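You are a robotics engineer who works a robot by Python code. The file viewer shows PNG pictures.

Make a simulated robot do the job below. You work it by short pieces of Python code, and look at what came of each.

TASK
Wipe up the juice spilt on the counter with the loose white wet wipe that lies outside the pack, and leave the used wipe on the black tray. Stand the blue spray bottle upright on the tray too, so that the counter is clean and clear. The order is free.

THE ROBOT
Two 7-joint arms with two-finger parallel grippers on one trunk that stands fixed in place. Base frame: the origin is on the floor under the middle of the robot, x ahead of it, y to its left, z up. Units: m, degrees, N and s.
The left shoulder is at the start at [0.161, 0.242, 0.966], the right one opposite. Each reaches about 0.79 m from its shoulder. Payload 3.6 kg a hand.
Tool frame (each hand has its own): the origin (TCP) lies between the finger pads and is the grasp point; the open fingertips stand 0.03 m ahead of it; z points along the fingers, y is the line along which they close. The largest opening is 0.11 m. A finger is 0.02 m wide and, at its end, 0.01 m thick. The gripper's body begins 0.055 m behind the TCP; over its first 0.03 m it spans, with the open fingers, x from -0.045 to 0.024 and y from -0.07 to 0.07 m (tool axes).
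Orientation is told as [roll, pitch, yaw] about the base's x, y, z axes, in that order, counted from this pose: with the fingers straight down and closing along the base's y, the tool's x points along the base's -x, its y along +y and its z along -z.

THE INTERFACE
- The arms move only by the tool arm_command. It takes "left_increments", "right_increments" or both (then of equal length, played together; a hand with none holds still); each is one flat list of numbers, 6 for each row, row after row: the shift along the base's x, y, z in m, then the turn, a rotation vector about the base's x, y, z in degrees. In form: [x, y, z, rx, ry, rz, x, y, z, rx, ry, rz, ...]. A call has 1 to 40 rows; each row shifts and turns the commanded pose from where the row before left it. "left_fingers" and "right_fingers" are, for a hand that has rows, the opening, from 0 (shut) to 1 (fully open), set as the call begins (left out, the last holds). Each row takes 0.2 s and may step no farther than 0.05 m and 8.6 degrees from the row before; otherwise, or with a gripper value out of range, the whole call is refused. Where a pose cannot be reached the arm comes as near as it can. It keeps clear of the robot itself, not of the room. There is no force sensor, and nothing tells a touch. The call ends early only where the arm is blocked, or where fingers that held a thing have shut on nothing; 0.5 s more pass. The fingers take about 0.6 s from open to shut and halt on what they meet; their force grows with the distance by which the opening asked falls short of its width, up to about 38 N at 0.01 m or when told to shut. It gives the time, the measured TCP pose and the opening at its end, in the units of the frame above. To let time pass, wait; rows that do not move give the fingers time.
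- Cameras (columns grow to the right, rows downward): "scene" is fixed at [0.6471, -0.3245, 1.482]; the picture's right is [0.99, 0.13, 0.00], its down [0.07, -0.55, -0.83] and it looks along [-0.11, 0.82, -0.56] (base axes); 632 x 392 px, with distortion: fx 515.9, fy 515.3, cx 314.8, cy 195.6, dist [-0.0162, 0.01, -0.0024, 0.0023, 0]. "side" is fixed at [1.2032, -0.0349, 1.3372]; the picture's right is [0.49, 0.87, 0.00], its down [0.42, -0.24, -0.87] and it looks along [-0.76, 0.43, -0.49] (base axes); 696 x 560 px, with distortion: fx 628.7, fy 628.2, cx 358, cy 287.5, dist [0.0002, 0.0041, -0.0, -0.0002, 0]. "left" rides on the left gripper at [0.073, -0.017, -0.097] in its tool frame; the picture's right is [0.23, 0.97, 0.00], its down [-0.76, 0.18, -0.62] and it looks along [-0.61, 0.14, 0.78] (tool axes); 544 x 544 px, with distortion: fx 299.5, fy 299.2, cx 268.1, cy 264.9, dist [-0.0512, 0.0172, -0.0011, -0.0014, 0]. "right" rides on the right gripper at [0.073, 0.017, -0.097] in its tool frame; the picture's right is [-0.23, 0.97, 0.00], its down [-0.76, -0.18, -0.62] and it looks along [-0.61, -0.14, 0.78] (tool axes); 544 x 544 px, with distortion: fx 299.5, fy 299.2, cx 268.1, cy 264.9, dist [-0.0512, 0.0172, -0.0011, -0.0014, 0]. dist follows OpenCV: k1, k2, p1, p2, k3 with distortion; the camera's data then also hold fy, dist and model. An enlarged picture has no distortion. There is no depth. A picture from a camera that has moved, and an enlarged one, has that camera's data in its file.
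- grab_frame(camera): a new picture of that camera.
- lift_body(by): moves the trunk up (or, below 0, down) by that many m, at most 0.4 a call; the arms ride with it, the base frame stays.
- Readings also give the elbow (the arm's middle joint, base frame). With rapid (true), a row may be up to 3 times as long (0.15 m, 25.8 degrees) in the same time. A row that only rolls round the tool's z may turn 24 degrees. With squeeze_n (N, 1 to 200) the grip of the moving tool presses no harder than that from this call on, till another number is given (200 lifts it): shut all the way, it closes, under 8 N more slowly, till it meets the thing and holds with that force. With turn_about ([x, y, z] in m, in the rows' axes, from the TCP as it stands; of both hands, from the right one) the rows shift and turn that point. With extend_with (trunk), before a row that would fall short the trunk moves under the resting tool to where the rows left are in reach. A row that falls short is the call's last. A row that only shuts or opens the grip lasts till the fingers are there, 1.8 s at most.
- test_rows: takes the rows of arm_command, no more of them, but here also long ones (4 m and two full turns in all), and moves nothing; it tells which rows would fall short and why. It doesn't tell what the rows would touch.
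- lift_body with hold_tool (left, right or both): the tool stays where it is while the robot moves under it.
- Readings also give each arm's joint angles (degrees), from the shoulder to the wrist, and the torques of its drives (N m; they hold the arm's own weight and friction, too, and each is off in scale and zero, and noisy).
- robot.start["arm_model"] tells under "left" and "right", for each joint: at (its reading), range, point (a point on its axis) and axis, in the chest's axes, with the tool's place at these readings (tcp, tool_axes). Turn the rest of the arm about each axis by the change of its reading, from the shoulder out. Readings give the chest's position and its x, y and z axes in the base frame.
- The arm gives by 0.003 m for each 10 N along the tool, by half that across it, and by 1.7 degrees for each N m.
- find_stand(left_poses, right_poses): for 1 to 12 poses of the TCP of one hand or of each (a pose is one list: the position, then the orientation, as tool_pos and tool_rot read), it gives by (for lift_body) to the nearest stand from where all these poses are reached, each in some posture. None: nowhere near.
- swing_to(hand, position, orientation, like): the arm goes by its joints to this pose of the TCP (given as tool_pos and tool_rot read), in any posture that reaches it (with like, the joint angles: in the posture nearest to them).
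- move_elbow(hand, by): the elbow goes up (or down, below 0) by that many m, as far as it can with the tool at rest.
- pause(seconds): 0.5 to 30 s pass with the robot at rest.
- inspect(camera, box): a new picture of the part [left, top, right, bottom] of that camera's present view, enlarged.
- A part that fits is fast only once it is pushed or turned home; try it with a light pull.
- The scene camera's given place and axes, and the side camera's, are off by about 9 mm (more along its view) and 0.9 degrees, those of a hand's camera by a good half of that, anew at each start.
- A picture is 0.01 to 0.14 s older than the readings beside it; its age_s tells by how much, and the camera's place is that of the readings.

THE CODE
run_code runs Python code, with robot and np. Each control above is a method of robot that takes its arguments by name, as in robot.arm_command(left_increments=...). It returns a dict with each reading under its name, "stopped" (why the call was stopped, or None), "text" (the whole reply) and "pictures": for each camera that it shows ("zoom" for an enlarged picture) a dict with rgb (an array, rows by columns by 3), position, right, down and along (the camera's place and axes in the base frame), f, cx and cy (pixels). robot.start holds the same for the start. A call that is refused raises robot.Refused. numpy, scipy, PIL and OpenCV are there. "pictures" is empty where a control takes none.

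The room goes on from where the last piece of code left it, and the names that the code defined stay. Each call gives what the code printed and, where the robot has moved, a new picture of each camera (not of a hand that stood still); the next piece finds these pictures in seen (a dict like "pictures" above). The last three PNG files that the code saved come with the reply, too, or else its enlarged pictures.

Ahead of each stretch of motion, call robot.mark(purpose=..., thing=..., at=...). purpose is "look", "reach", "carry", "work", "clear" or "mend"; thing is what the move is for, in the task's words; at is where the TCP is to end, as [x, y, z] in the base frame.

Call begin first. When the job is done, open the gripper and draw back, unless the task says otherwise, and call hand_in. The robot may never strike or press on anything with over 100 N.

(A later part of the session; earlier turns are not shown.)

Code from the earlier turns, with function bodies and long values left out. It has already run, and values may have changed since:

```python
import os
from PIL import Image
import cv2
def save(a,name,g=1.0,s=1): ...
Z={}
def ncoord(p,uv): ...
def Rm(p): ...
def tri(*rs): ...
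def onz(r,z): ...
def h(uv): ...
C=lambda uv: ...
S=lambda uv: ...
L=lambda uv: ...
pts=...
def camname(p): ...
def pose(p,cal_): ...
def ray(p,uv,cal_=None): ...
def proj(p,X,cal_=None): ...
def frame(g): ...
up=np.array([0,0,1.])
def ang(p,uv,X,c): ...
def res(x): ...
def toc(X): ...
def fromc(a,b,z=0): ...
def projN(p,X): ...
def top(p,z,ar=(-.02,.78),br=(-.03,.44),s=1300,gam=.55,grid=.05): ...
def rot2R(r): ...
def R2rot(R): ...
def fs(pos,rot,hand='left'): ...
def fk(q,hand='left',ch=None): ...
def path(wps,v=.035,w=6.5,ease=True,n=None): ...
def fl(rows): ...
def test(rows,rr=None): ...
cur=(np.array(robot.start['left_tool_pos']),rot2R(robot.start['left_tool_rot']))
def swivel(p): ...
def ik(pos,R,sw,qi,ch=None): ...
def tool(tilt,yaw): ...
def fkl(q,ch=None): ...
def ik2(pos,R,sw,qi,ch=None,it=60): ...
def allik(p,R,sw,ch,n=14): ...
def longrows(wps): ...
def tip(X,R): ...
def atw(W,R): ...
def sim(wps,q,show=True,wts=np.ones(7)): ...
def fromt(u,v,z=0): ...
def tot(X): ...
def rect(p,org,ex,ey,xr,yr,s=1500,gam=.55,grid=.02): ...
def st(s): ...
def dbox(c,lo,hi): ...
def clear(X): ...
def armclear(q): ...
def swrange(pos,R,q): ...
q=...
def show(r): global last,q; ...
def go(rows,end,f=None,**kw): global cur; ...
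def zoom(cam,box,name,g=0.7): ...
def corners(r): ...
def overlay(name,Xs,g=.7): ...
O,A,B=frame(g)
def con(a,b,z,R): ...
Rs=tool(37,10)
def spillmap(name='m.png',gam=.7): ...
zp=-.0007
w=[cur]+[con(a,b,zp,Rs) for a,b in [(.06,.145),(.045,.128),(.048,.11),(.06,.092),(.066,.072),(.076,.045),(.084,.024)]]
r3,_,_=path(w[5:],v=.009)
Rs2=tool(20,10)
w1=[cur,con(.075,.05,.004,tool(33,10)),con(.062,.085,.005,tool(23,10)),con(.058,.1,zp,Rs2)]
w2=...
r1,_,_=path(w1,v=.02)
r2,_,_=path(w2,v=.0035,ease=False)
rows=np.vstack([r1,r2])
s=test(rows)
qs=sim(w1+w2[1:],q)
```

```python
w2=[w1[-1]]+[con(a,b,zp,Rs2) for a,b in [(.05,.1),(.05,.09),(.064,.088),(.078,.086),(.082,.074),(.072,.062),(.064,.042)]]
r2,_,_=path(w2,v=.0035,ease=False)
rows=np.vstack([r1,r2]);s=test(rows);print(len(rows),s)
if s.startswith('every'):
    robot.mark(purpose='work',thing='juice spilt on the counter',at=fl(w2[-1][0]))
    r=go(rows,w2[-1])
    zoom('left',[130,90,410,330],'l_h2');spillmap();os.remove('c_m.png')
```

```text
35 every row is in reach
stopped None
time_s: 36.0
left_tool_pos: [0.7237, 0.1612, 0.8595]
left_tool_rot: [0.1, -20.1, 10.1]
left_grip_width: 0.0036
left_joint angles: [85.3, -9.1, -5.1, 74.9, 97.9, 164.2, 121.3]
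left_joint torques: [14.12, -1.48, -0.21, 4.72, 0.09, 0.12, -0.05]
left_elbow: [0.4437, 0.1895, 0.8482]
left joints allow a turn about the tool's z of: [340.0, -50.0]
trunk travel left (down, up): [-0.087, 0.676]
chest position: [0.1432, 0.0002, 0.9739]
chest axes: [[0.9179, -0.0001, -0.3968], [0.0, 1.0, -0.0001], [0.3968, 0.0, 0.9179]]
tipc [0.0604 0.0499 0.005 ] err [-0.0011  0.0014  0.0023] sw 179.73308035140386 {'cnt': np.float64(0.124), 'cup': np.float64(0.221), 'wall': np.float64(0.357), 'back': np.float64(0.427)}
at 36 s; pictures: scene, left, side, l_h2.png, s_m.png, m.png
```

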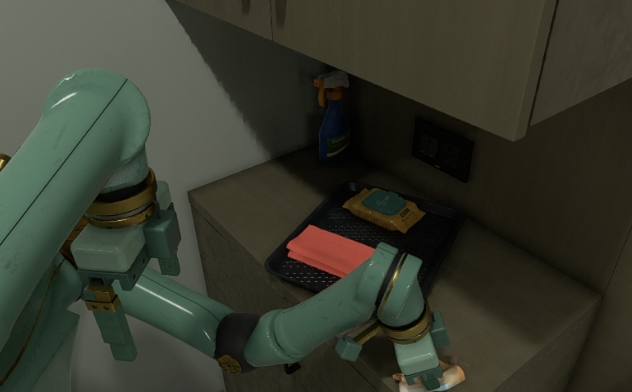

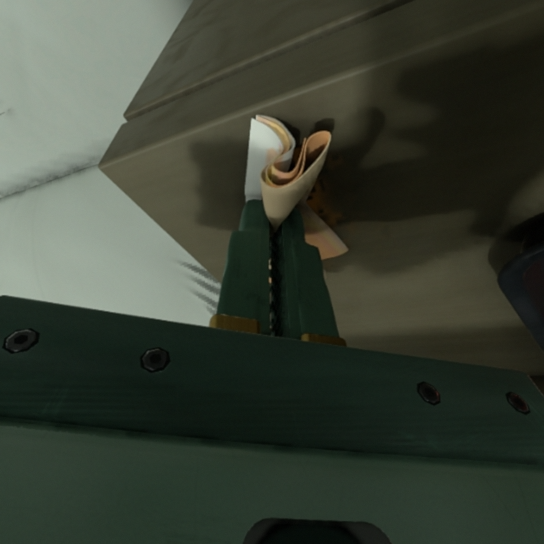

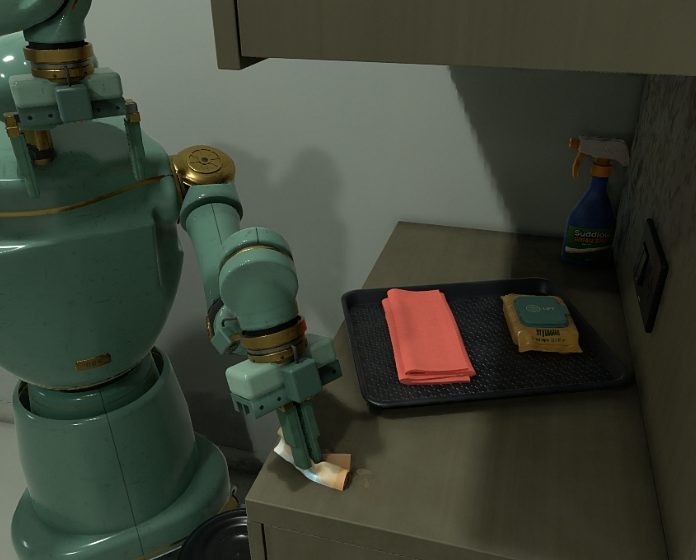

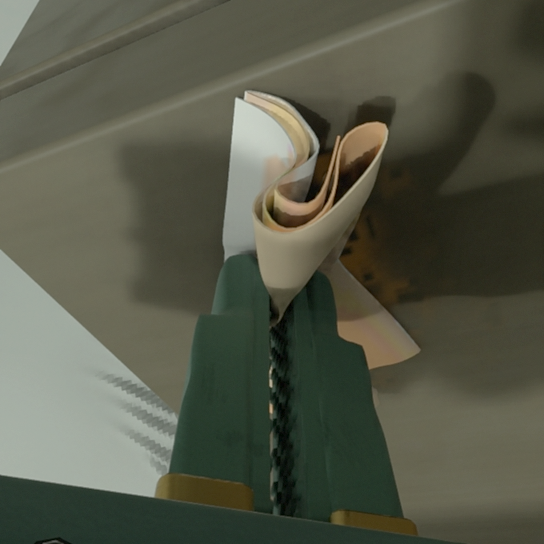

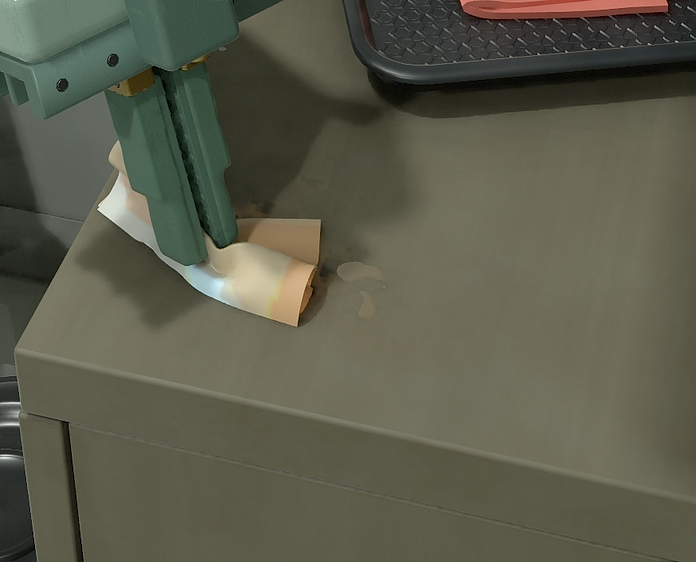

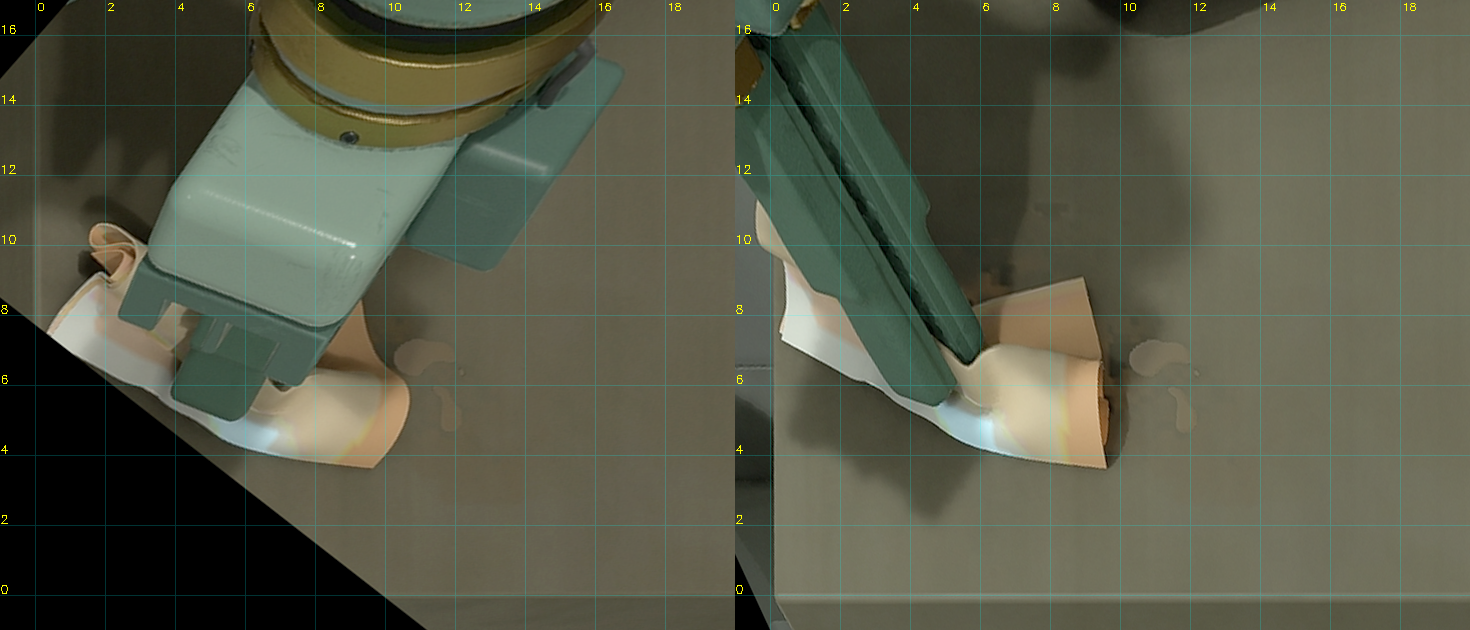

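```python
w2=[cur]+[con(a,b,zp,Rs2) for a,b in [(.06,.06),(.056,.078),(.043,.086),(.046,.1),(.06,.106),(.073,.097),(.068,.083),(.054,.078)]]
ra,_,_=path(w2[:2],v=.008,ease=False);r2,_,_=path(w2[1:],v=.0037,ease=False)
w3=[w2[-1],con(.06,.085,.022,tool(23,10)),con(.11,.14,.06,tool(33,14))]
r3,_,_=path(w3,v=.025)
rows=np.vstack([ra,r2,r3]);s=test(rows);print(len(rows),s);qs=sim(w2+w3[1:],q,False);print([armclear(x)['cnt'] for x in qs])
if s.startswith('every') and len(rows)<=40:
    robot.mark(purpose='work',thing='juice spilt on the counter',at=fl(w3[-1][0]))
    r=go(rows,w3[-1])
    zoom('left',[0,0,410,330],'l_h2');spillmap();os.remove('c_m.png')
```

```text
39 every row is in reach
[np.float64(0.126), np.float64(0.127), np.float64(0.135), np.float64(0.134), np.float64(0.125), np.float64(0.117), np.float64(0.12), np.float64(0.128), np.float64(0.131), np.float64(0.113)]
stopped None
time_s: 44.2
left_tool_pos: [0.7554, 0.26, 0.9185]
left_tool_rot: [0.1, -33.0, 13.8]
left_grip_width: 0.0036
left_joint angles: [89.5, -4.9, 5.3, 77.1, 109.2, 141.8, 129.4]
left_joint torques: [16.3, -0.36, -1.21, 5.24, -0.07, -0.23, -0.06]
left_elbow: [0.4565, 0.2151, 0.867]
left joints allow a turn about the tool's z of: [340.0, -40.0]
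trunk travel left (down, up): [-0.087, 0.676]
chest position: [0.1432, 0.0003, 0.9741]
chest axes: [[0.9179, -0.0001, -0.3967], [0.0, 1.0, -0.0001], [0.3967, 0.0001, 0.9179]]
tipc [0.1053 0.1477 0.0671] err [0.0006 0.0001 0.0016] sw -173.01067705732964 {'cnt': np.float64(0.114), 'cup': np.float64(0.179), 'wall': np.float64(0.351), 'back': np.float64(0.37)}
at 44 s; pictures: scene, left, side, l_h2.png, s_m.png, m.png
```

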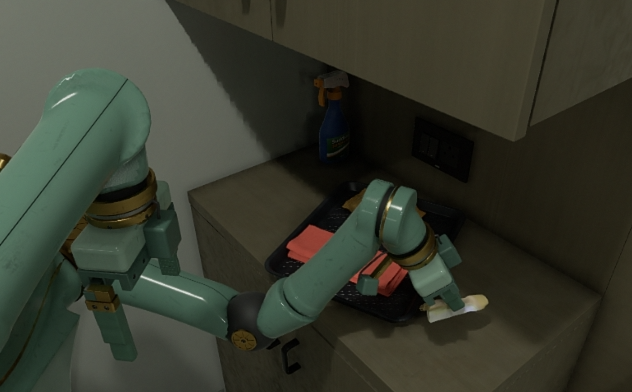

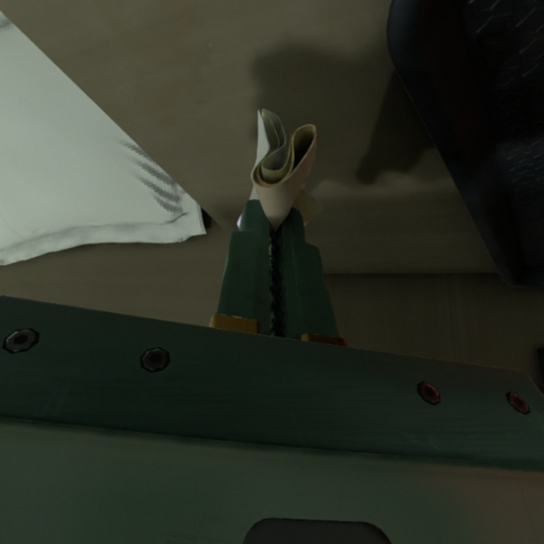

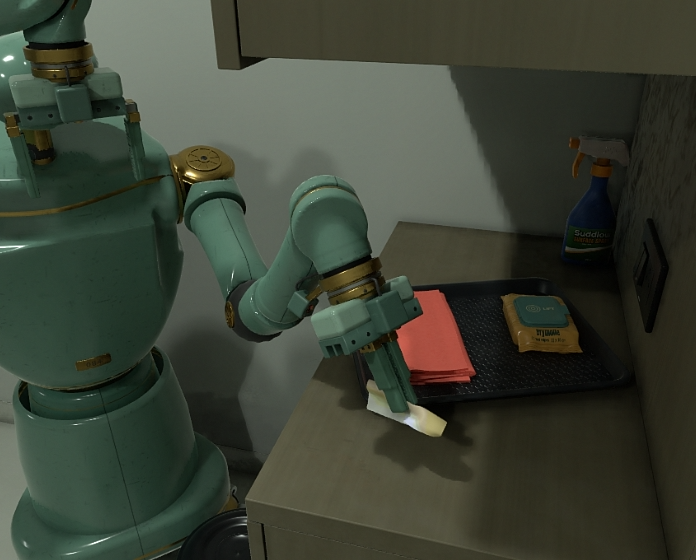

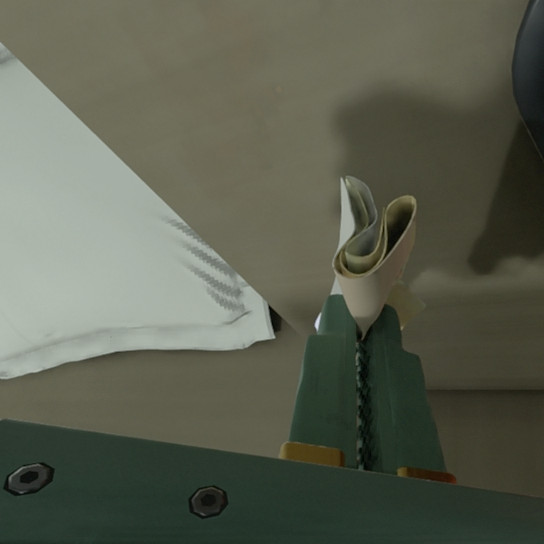

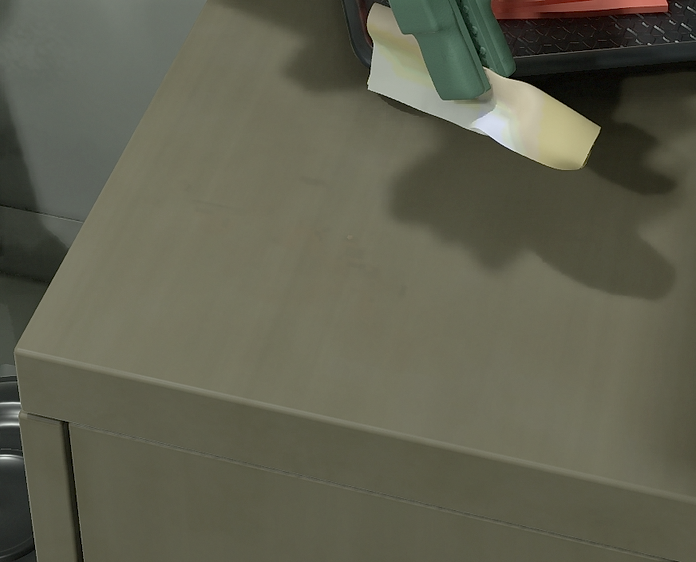

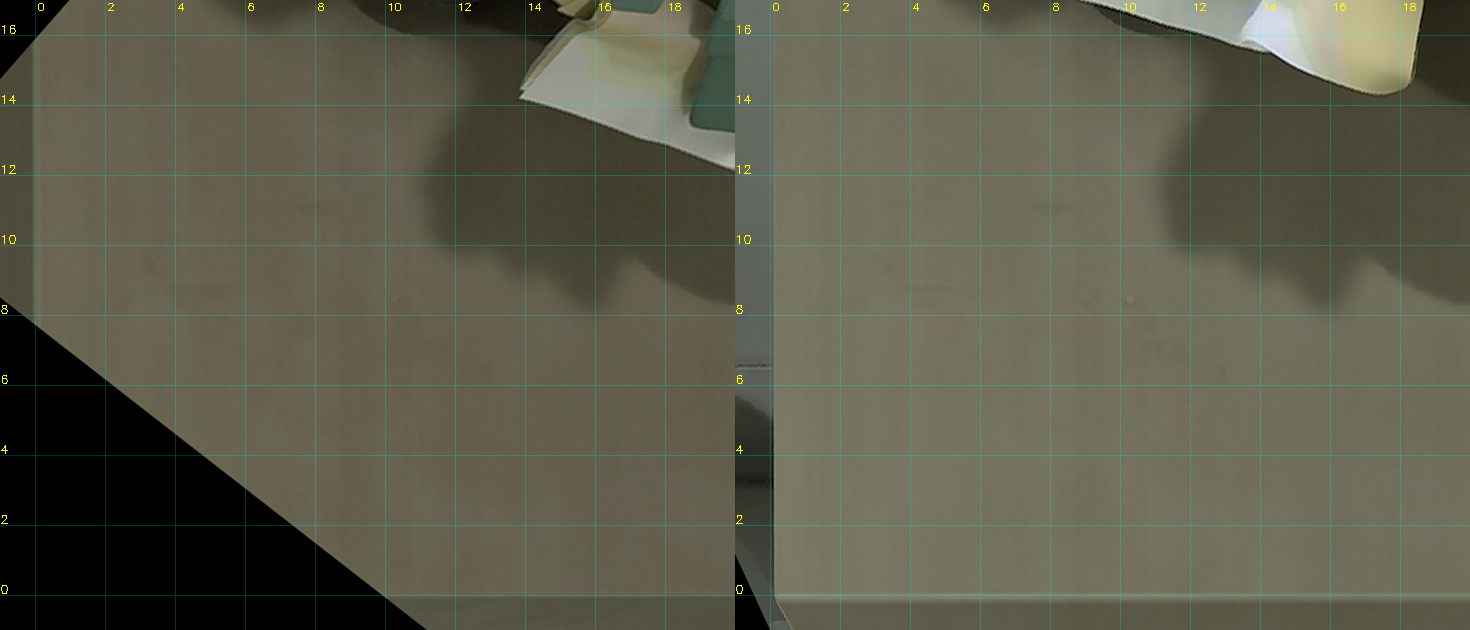

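```python
zoom('side',[285,420,405,515],'s_chk',0.8)
a=rect(Z['s_m'],O+.0005*up,B,A,(-.01,.2),(-.01,.17),s=3500,grid=.05,gam=1).astype(float)
b=rect(Z['s_wipe'],O+.0005*up,B,A,(-.01,.2),(-.01,.17),s=3500,grid=.05,gam=1).astype(float)
c=rect(Z['c_m'],O+.0005*up,B,A,(-.01,.2),(-.01,.17),s=3500,grid=.05,gam=1).astype(float)
def enh(a):
    m_=np.median(a[300:560,200:500].reshape(-1,3),0); return ((a-m_)*7+128).clip(0,255).astype(np.uint8)
Image.fromarray(np.hstack([enh(a),enh(c)])).save('e.png');Image.fromarray(enh(b)).save('e0.png')
```

```text
at 44 s; pictures: s_chk.png, e.png, e0.png
```

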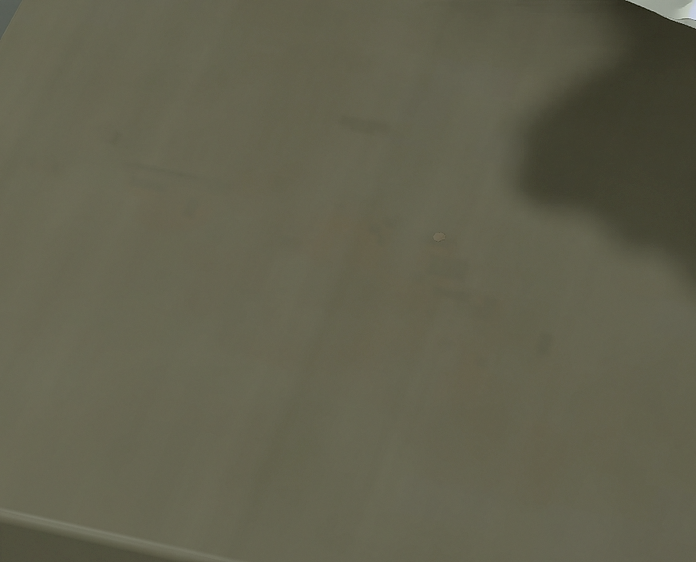

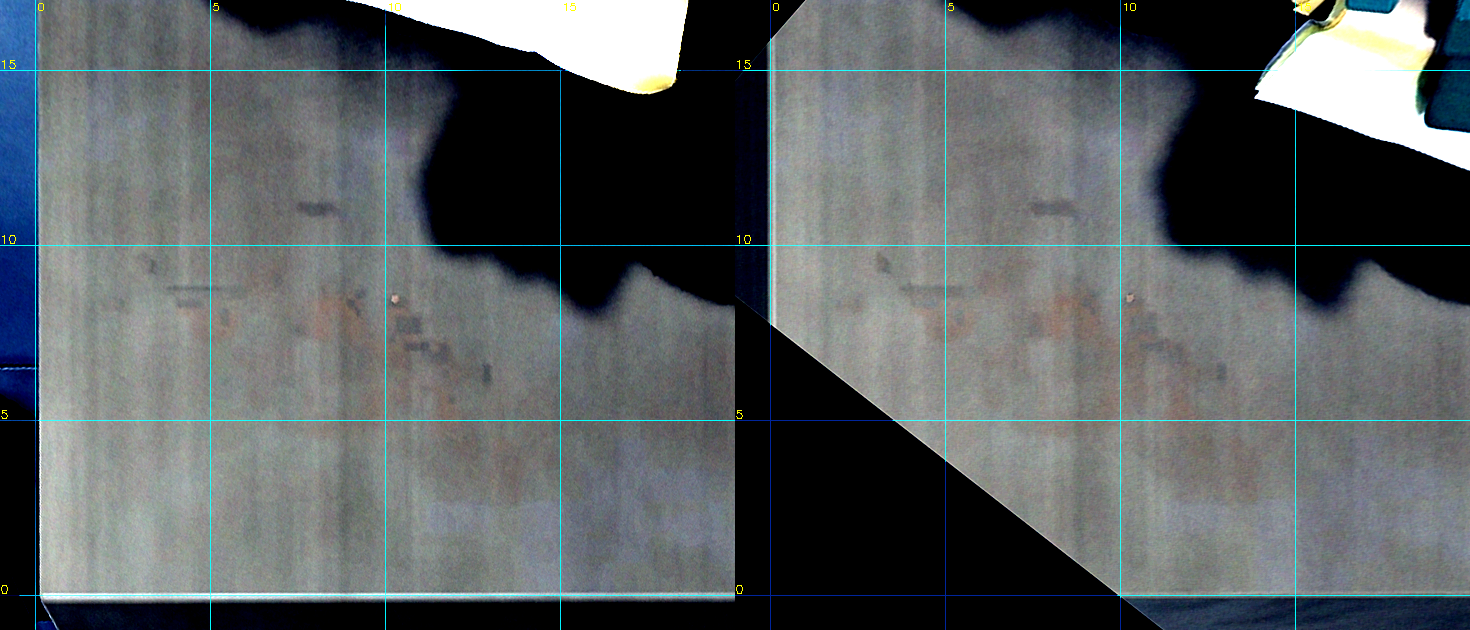

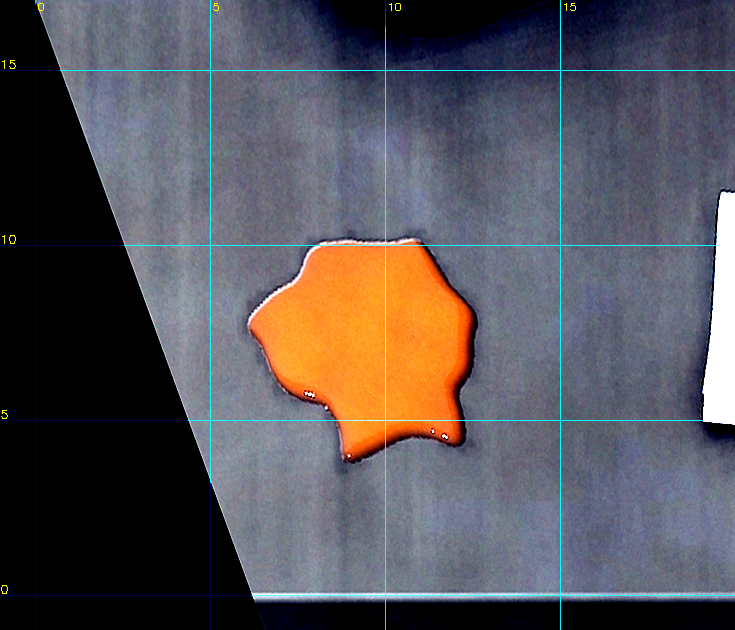

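```python
zoom('side',[350,360,470,455],'s_held',0.8);zoom('scene',[405,270,505,340],'c_held',0.8)
bc=tri(*[ray(*a) for a in pts['collar']])[0];bc[2]=O[2]
nz=tri(*[ray(*a) for a in pts['nozzle']])[0];print(bc,np.degrees(np.arctan2(*(bc-nz)[[1,0]])))
def cont(u,v,z,R): return (fromt(u,v,z)-R@np.array([.01,0,.03]),R)
Rd=tool(33,52)
w=[cur,cont(.0,-.14,.085,tool(33,38)),cont(.055,-.085,.07,Rd),cont(.055,-.085,.008,Rd)]
qs=sim(w,q);print([armclear(x)['cnt'] for x in qs]);print(swrange(*cur,q));print(swrange(*w[2],qs[1]));print(swrange(*w[3],qs[2]))
Rb=tool(62,50);hb=np.array([np.cos(np.radians(50)),np.sin(np.radians(50)),0])
gp=bc-.006*hb+.062*up
Rp=tool(62,0);pp=fromt(.023,.062,.066)-[.006,0,0]
for sw in (-130,-100,-70):
    qq=qs[1].copy()
    for s_ in np.linspace(swivel(fkl(qq)[2]),sw,10): qq,e=ik2(*w[2],s_,qq)
    print(sw,qq.round(),fkl(qq)[2][3],fkl(qs[1])[2][3])
    w2=[w[2],w[3],cont(.045,-.075,.08,Rd),(gp-.13*hb+.05*up-.03*A,Rb),(gp-.09*hb+.02*up,Rb),(gp,Rb),(gp+.05*up-.02*hb,Rb),(pp+.05*up,Rp),(pp,Rp),(pp+[-.1,0,.03],Rp)]
    q2=sim(w2,qq);print([float(armclear(x)['cnt']) for x in q2])
```

```text
[0.5238 0.8141 0.8263] 50.43669557073708
1 [ 97   6  11  65 106 134 143] err 0.000 sw -171 E [ 0.333 -0.056  0.081] W [0.232 0.133 0.275]
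2 [ 96  12  13  64 103 133 150] err 0.000 sw -171 E [ 0.36  -0.039  0.074] W [0.276 0.166 0.26 ]
3 [ 87  10  16  68 108 126 156] err 0.000 sw -171 E [ 0.364 -0.052  0.029] W [0.276 0.166 0.198]
[np.float64(0.083), np.float64(0.061), np.float64(0.047)]
[(-213, 0.047), (-203, 0.054), (-193, 0.073), (-183, 0.095), (-173, 0.114), (-163, 0.129), (-153, 0.145), (-143, 0.163)]
[(-211, 0.067), (-201, 0.056), (-191, 0.05), (-181, 0.051), (-171, 0.061), (-161, 0.077), (-151, 0.096), (-141, 0.117), (-131, 0.137), (-121, 0.153), (-111, 0.17), (-101, 0.188), (-91, 0.205), (-81, 0.218), (-71, 0.229), (-61, 0.236)]
[(-201, 0.013), (-191, 0.01), (-181, 0.028), (-171, 0.047), (-161, 0.055), (-151, 0.067), (-141, 0.082), (-131, 0.099), (-121, 0.117), (-111, 0.135), (-101, 0.147), (-91, 0.16), (-81, 0.172), (-71, 0.174), (-61, 0.174)]
-130 [106.  -6.  48.  64.  81. 108. 150.] [0.4731 0.2312 0.9449] [0.459  0.312  0.8999]
1 [ 98  -8  49  68  87 102 152] err 0.000 sw -131 E [ 0.291 -0.097  0.077] W [0.276 0.166 0.198]
2 [106  -8  48  69  78 111 146] err 0.000 sw -129 E [ 0.285 -0.095  0.12 ] W [0.282 0.153 0.27 ]
3 [ 96  11  68 114 118 108  91] err 0.000 sw -120 E [ 0.378 -0.033  0.059] W [0.613 0.059 0.201]
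4 [ 94  17  73 103 127  98  95] err 0.000 sw -119 E [ 0.41  -0.02   0.053] W [0.646 0.099 0.171]
5 [ 97  26  75  77 134  77 107] err 0.000 sw -116 E [ 0.45  -0.002  0.073] W [0.654 0.189 0.151]
6 [101  25  69  83 128  86 106] err 0.000 sw -117 E [0.443 0.    0.093] W [0.652 0.169 0.201]
7 [ 78  13  49 114 123 163  65] err 0.000 sw -147 E [ 0.405 -0.055 -0.018] W [0.539 0.072 0.205]
8 [ 77   5  58 115 126 153  63] err 0.000 sw -139 E [ 0.376 -0.08  -0.03 ] W [0.539 0.072 0.155]
9 [ 52  28  56 128 157 163  88] err 0.000 sw -171 E [ 0.542 -0.081 -0.084] W [0.61  0.001 0.185]
[0.099, 0.145, 0.042, 0.029, 0.052, 0.069, 0.02, 0.018, 0.06]
-100 [120. -13.  76.  64.  65.  87. 155.] [0.4683 0.199  1.0063] [0.459  0.312  0.8999]
1 [113 -15  78  68  72  80 156] err 0.000 sw -100 E [ 0.266 -0.119  0.145] W [0.276 0.166 0.198]
2 [121 -16  77  69  64  88 152] err 0.000 sw -99 E [ 0.266 -0.124  0.186] W [0.282 0.153 0.27 ]
3 [122   4  84 114 115  86  76] err 0.000 sw -86 E [ 0.343 -0.046  0.188] W [0.613 0.059 0.201]
4 [118  13  87 103 121  82  78] err 0.000 sw -87 E [ 0.382 -0.02   0.167] W [0.646 0.099 0.171]
5 [116  23  90  77 126  65  93] err 0.000 sw -88 E [0.433 0.001 0.151] W [0.654 0.189 0.151]
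6 [121  21  85  83 118  71  93] err 0.000 sw -87 E [ 0.422 -0.005  0.18 ] W [0.652 0.169 0.201]
7 [132  -7  93 114  90 123  33] err 0.000 sw -74 E [ 0.305 -0.095  0.238] W [0.539 0.072 0.205]
8 [127  -6  98 115  97 123  29] err 0.000 sw -75 E [ 0.303 -0.086  0.21 ] W [0.539 0.072 0.155]
9 [144   1  98 128  72 131   5] err 0.000 sw -59 E [ 0.355 -0.084  0.295] W [0.61  0.001 0.185]
[0.148, 0.2, 0.167, 0.144, 0.127, 0.156, 0.193, 0.149, 0.185]
-70 [135. -13. 106.  64.  46.  67. 166.] [0.4518 0.2002 1.0738] [0.459  0.312  0.8999]
1 [130 -14 109  68  52  59 166] err 0.000 sw -69 E [ 0.276 -0.123  0.221] W [0.276 0.166 0.198]
2 [137 -15 106  69  46  67 164] err 0.000 sw -69 E [ 0.282 -0.136  0.258] W [0.282 0.153 0.27 ]
3 [152   6 103 114 119  59  59] err 0.000 sw -49 E [ 0.393 -0.083  0.326] W [0.613 0.059 0.201]
4 [148  16 105 103 121  58  59] err 0.000 sw -49 E [ 0.429 -0.045  0.297] W [0.646 0.099 0.171]
5 [141  27 110  77 119  45  75] err 0.000 sw -49 E [ 0.471 -0.011  0.253] W [0.654 0.189 0.151]
6 [148  23 106  83 111  46  77] err 0.000 sw -47 E [ 0.463 -0.031  0.291] W [0.652 0.169 0.201]
7 [165   3 121 114  90  80  33] err 0.000 sw -31 E [ 0.408 -0.124  0.373] W [0.539 0.072 0.205]
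8 [160   7 125 115  96  81  24] err 0.000 sw -31 E [ 0.411 -0.097  0.352] W [0.539 0.072 0.155]
9 [169   8 111 128  80  94  13] err 0.000 sw -30 E [ 0.441 -0.122  0.385] W [0.61  0.001 0.185]
[0.174, 0.241, 0.201, 0.171, 0.151, 0.201, 0.196, 0.151, 0.185]
at 44 s; pictures: s_held.png, c_held.png
```

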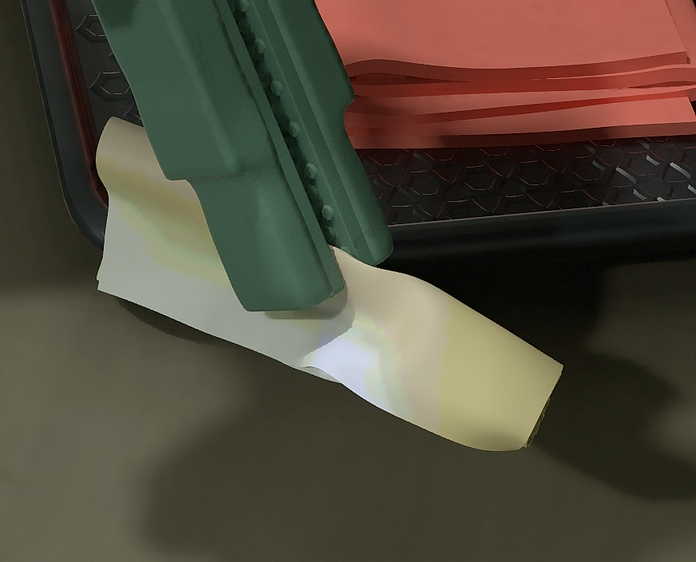

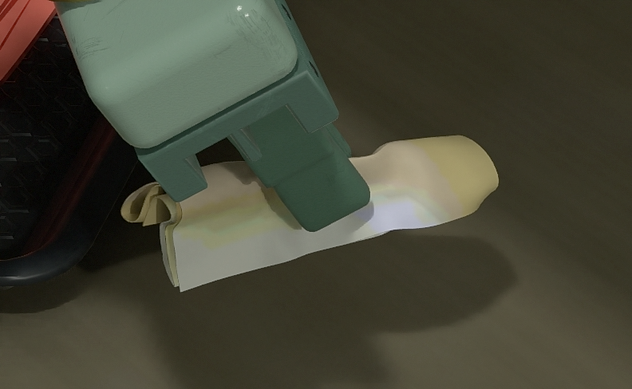

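```python
e1=tri(ray(Z['s_held'],(103,205)),ray(Z['c_held'],(155,235)));e2=tri(ray(Z['s_held'],(543,410)),ray(Z['c_held'],(487,172)))
cp_=cur[0]+cur[1]@[.01,0,.03]
print(e1[0]-cp_,e1[1],e2[0]-cp_,e2[1],np.degrees(np.arctan2(*(e2[0]-e1[0])[[1,0]])))
Rd=tool(33,54)
w=[cur,cont(.0,-.15,.105,tool(33,38)),cont(.052,-.088,.11,Rd)]
qs=sim(w,q);print([armclear(x) for x in qs])
rows,_,_=path(w,v=.035);s=test(rows);print(len(rows),s)
if s.startswith('every') and min(armclear(x)['cnt'] for x in qs)>.08:
    robot.mark(purpose='carry',thing='used wipe',at=fl(cont(.058,-.084,.008,Rd)[0]))
    r=go(rows,w[-1])
```

```text
[-0.0386 -0.017   0.0019] [0.0008 0.0008] [0.0538 0.0188 0.0036] [0.001 0.001] 21.170148541147967
1 [102   6  11  59 107 133 146] err 0.000 sw -170 E [ 0.329 -0.054  0.106] W [0.223 0.137 0.295]
2 [102  12  11  58  99 136 150] err 0.000 sw -171 E [ 0.357 -0.035  0.109] W [0.268 0.165 0.3  ]
[{'cnt': np.float64(0.102), 'cup': np.float64(0.136), 'wall': np.float64(0.334), 'back': np.float64(0.278)}, {'cnt': np.float64(0.092), 'cup': np.float64(0.131), 'wall': np.float64(0.321), 'back': np.float64(0.25)}]
9 every row is in reach
stopped None
time_s: 46.8
left_tool_pos: [0.7282, 0.4762, 0.967]
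left_tool_rot: [-0.1, -32.9, 54.1]
left_grip_width: 0.0036
left_joint angles: [102.4, 12.6, 10.2, 58.4, 99.8, 137.0, 150.3]
left_joint torques: [16.86, 0.65, -1.21, 5.05, -0.19, -0.42, -0.02]
left_elbow: [0.4657, 0.3149, 0.9364]
left joints allow a turn about the tool's z of: [350.0, -20.0]
trunk travel left (down, up): [-0.087, 0.676]
chest position: [0.1434, 0.0003, 0.9738]
chest axes: [[0.9178, -0.0001, -0.3971], [0.0, 1.0, -0.0001], [0.3971, 0.0001, 0.9178]]
tipc [0.2884 0.2834 0.1155] err [-0.0005  0.0014  0.0001] sw -172.01026182216634 {'cnt': np.float64(0.092), 'cup': np.float64(0.129), 'wall': np.float64(0.32), 'back': np.float64(0.25)}
at 47 s; pictures: scene, left, side
```

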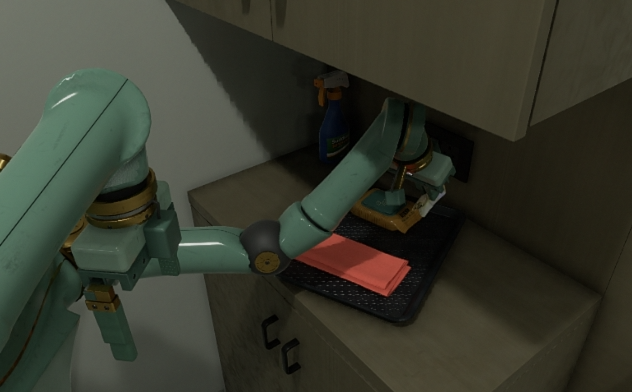

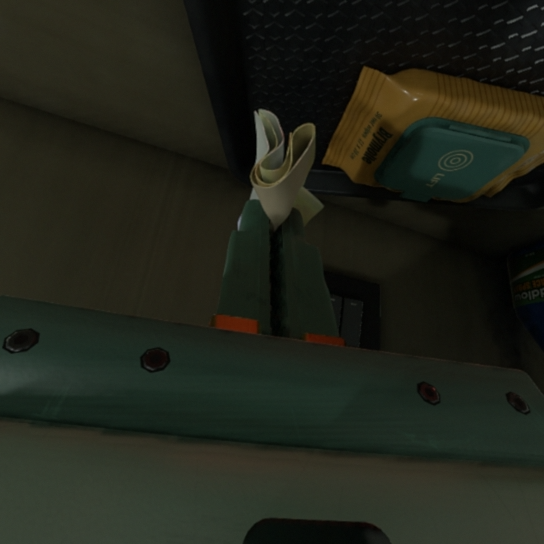

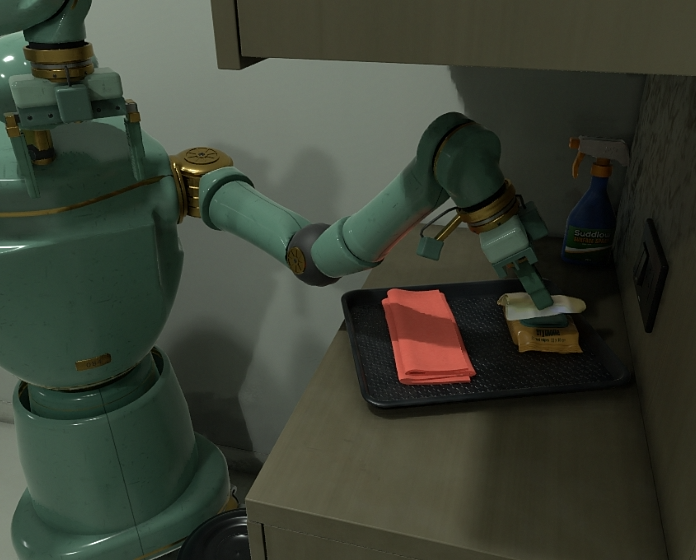

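```python
qq=q.copy()
for s_ in np.linspace(-172,-100,10): qq,e=ik2(*cur,s_,qq)
dz=fkl(qq)[2][3][2]-fkl(q)[2][3][2];print(qq.round(),dz,fkl(qq)[2][3])
r=robot.move_elbow(hand='left',by=float(dz));show(r)
```

```text
[124. -12.  75.  58.  59.  92. 158.] 0.09320841627359011 [0.4655 0.208  1.0298]
stopped None
time_s: 51.7
left_tool_pos: [0.7282, 0.476, 0.9668]
left_tool_rot: [-0.2, -32.9, 54.0]
left_grip_width: 0.0036
left_joint angles: [122.4, -10.8, 71.7, 58.6, 61.7, 94.3, 156.7]
left_joint torques: [16.75, -0.78, -6.55, 0.74, -0.09, -0.34, 0.03]
left_elbow: [0.4683, 0.2104, 1.0235]
trunk travel left (down, up): [-0.087, 0.676]
chest position: [0.1451, -0.0005, 0.9724]
chest axes: [[0.9173, 0.0, -0.3981], [0.0, 1.0, 0.0001], [0.3981, -0.0001, 0.9173]]
tipc [0.2882 0.2833 0.1153] err [-0.0005  0.0012 -0.0001] sw -103.67427296253513 {'cnt': np.float64(0.21), 'cup': np.float64(0.128), 'wall': np.float64(0.357), 'back': np.float64(0.25)}
at 52 s; pictures: scene, side
```

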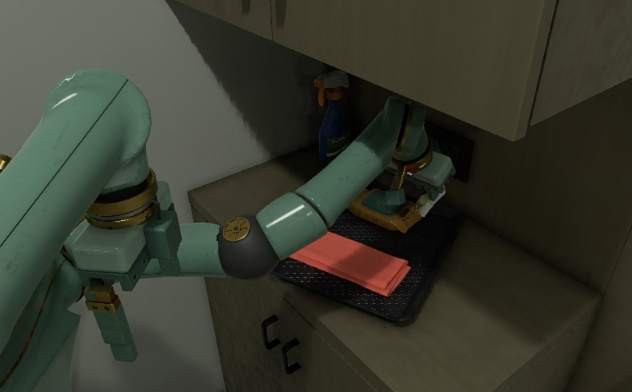

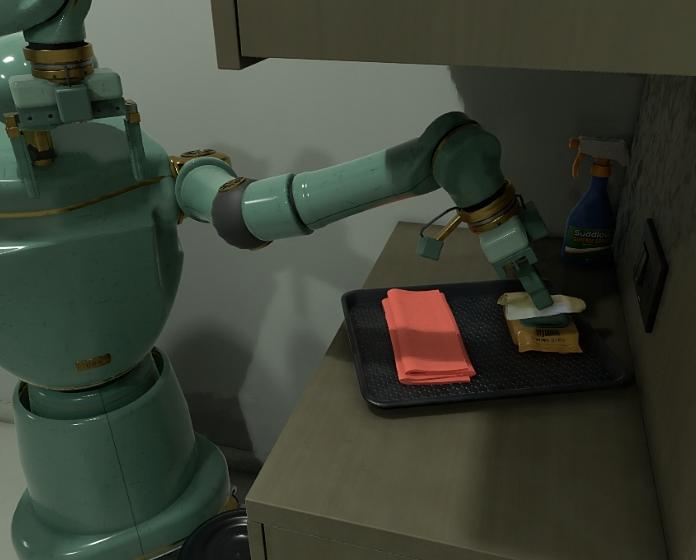

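```python
Rd=tool(33,57)
w=[cur,cont(.06,-.084,.009,Rd)]
rows,_,_=path(w,v=.025);s=test(rows);print(len(rows),s)
if s.startswith('every'):
    r=go(rows,w[-1])
    if r['stopped'] is None:
        robot.mark(purpose='clear',thing='used wipe',at=fl(cont(.04,-.078,.075,Rd)[0]))
        r=go(np.zeros((1,6)),cur,.24)
    zoom('side',[470,300,640,430],'s_d',.6);zoom('left',[130,60,410,330],'l_d',.6);zoom('scene',[360,190,480,300],'c_d',.6)
```

```text
6 every row is in reach
stopped None
time_s: 54.8
left_tool_pos: [0.7272, 0.4839, 0.8662]
left_tool_rot: [0.2, -33.0, 57.0]
left_grip_width: 0.0036
left_joint angles: [111.4, -13.4, 73.7, 65.7, 70.6, 84.0, 161.9]
left_joint torques: [16.63, 0.24, -6.76, 1.33, -0.05, -0.4, -0.04]
left_elbow: [0.4734, 0.1987, 0.9655]
left joints allow a turn about the tool's z of: [360.0, -10.0]
trunk travel left (down, up): [-0.087, 0.676]
chest position: [0.1441, 0.0003, 0.973]
chest axes: [[0.9178, -0.0001, -0.3971], [0.0, 1.0, -0.0002], [0.3971, 0.0002, 0.9178]]
tipc [0.2955 0.288  0.0148] err [-0.0015  0.0004  0.0003] sw -104.59645643374738 {'cnt': np.float64(0.145), 'cup': np.float64(0.23), 'wall': np.float64(0.364), 'back': np.float64(0.244)}
stopped None
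time_s: 55.4
left_tool_pos: [0.7273, 0.4841, 0.8652]
left_tool_rot: [0.2, -32.8, 56.9]
left_grip_width: 0.0267
left_joint angles: [111.4, -13.2, 73.7, 65.3, 70.5, 84.1, 162.1]
left_joint torques: [16.74, 0.18, -6.75, 1.39, -0.02, -0.42, -0.04]
left_elbow: [0.4719, 0.1964, 0.9666]
left joints allow a turn about the tool's z of: [360.0, -10.0]
trunk travel left (down, up): [-0.087, 0.676]
chest position: [0.1441, 0.0002, 0.973]
chest axes: [[0.9178, 0.0, -0.3971], [0.0, 1.0, -0.0001], [0.3971, 0.0001, 0.9178]]
tipc [0.2956 0.2882 0.0137] err [-0.0014  0.0006 -0.0007] sw -104.6242027280667 {'cnt': np.float64(0.145), 'cup': np.float64(0.23), 'wall': np.float64(0.363), 'back': np.float64(0.243)}
at 55 s; pictures: scene, left, side, s_d.png, l_d.png, c_d.png
```

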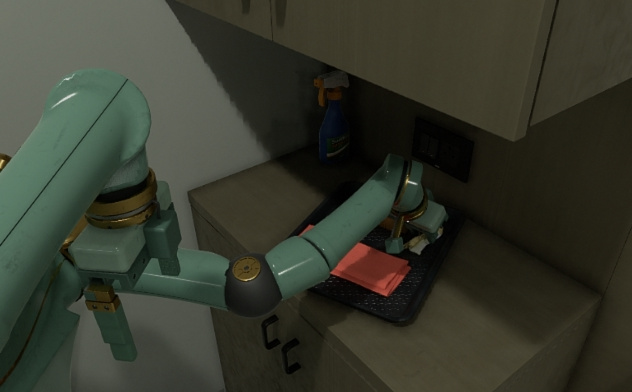

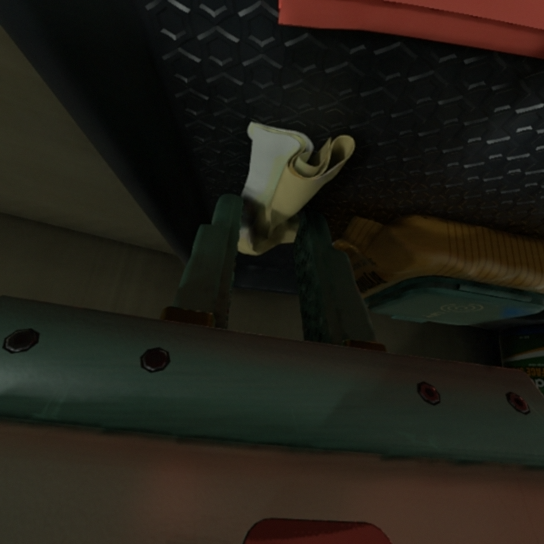

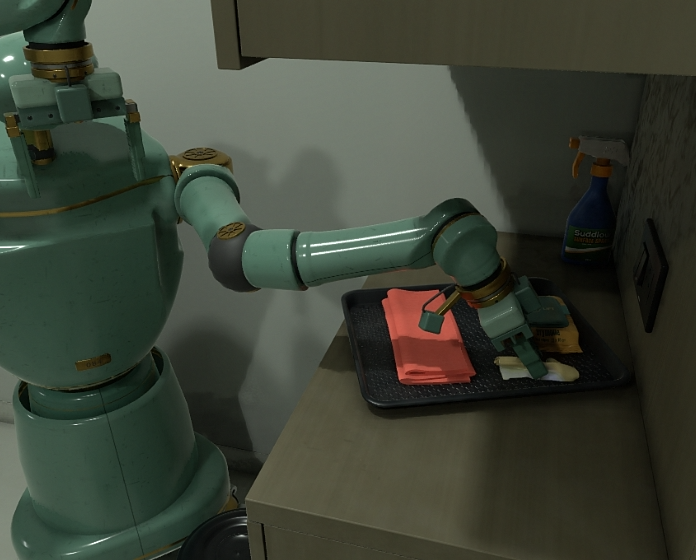

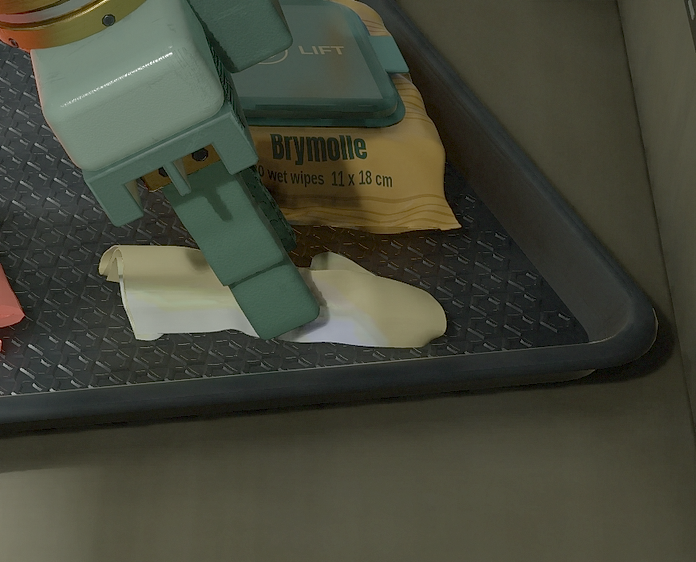

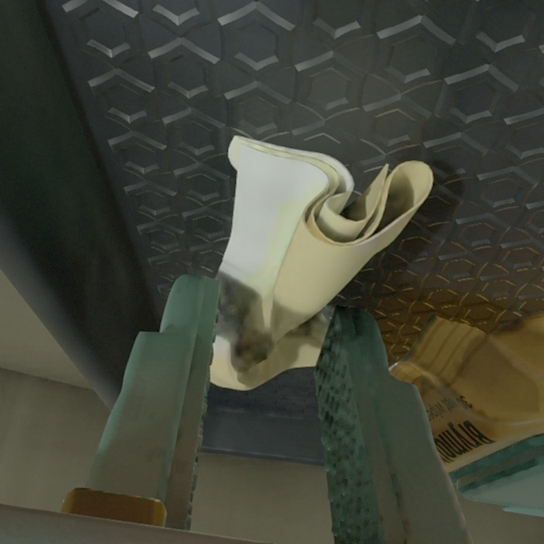

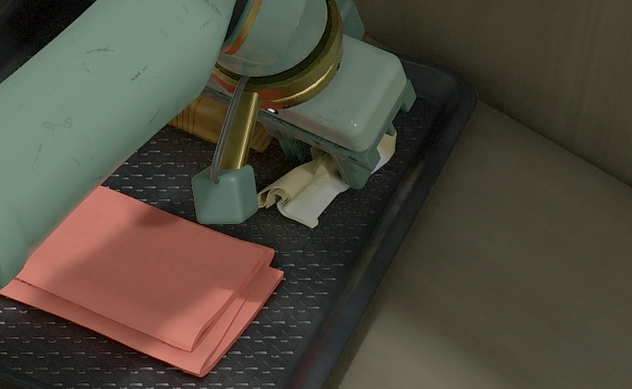

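```python
w=[cur,cont(.05,-.083,.04,Rd),cont(.03,-.075,.075,tool(36,56))]
rows,_,_=path(w,v=.03,n=3);s=test(rows);print(len(rows),s)
if s.startswith('every'):
    r=go(rows,w[-1])
    def boxpts(x,y,z): return np.array([[a,b,c] for a in x for b in y for c in z])
    def drawbox(name,boxes,g=.55):
        im=(255*(Z[name]['rgb']/255.)**g).astype(np.uint8).copy()
        for bx in boxes:
            uv=[tuple(int(round(v)) for v in proj(Z[name],X)) for X in bx]
            for i in range(8):
                for j in (1,2,4):
                    if not i&j: cv2.line(im,uv[i],uv[i|j],(255,0,0),1)
        Image.fromarray(im).save(name+'.png')
    Rc=np.array([[.23,.97,0],[-.76,.18,-.62],[-.61,.14,.78]])
    camb=np.array([.073,-.017,-.097])+boxpts((-.013,.013),(-.013,.013),(-.026,0))@Rc
    topb=boxpts((-.045,-.02),(-.016,.016),(-.105,-.06))
    Tw=lambda pts_,ps=None:(ps or cur)[0]+pts_@(ps or cur)[1].T
    zoom('side',[380,170,600,390],'s_g');zoom('scene',[340,120,470,260],'c_g')
    for n in('s_g','c_g'): drawbox(n,[Tw(camb),Tw(topb)])
```

```text
3 every row is in reach
stopped None
time_s: 56.5
left_tool_pos: [0.7061, 0.4587, 0.9316]
left_tool_rot: [0.2, -35.9, 56.0]
left_grip_width: 0.0267
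left_joint angles: [114.1, -19.2, 67.2, 74.7, 67.6, 91.2, 154.3]
left_joint torques: [16.35, 0.55, -7.05, 0.71, -0.08, -0.36, 0.03]
left_elbow: [0.4625, 0.1655, 0.9845]
left joints allow a turn about the tool's z of: [360.0, -20.0]
trunk travel left (down, up): [-0.087, 0.676]
chest position: [0.1447, -0.0006, 0.9726]
chest axes: [[0.9172, 0.0, -0.3985], [0.0, 1.0, 0.0], [0.3985, 0.0, 0.9172]]
tipc [0.2926 0.2566 0.081 ] err [-0.001   0.      0.0002] sw -108.66665105344006 {'cnt': np.float64(0.188), 'cup': np.float64(0.169), 'wall': np.float64(0.373), 'back': np.float64(0.286)}
at 56 s; pictures: scene, left, side, s_g.png, c_g.png
```

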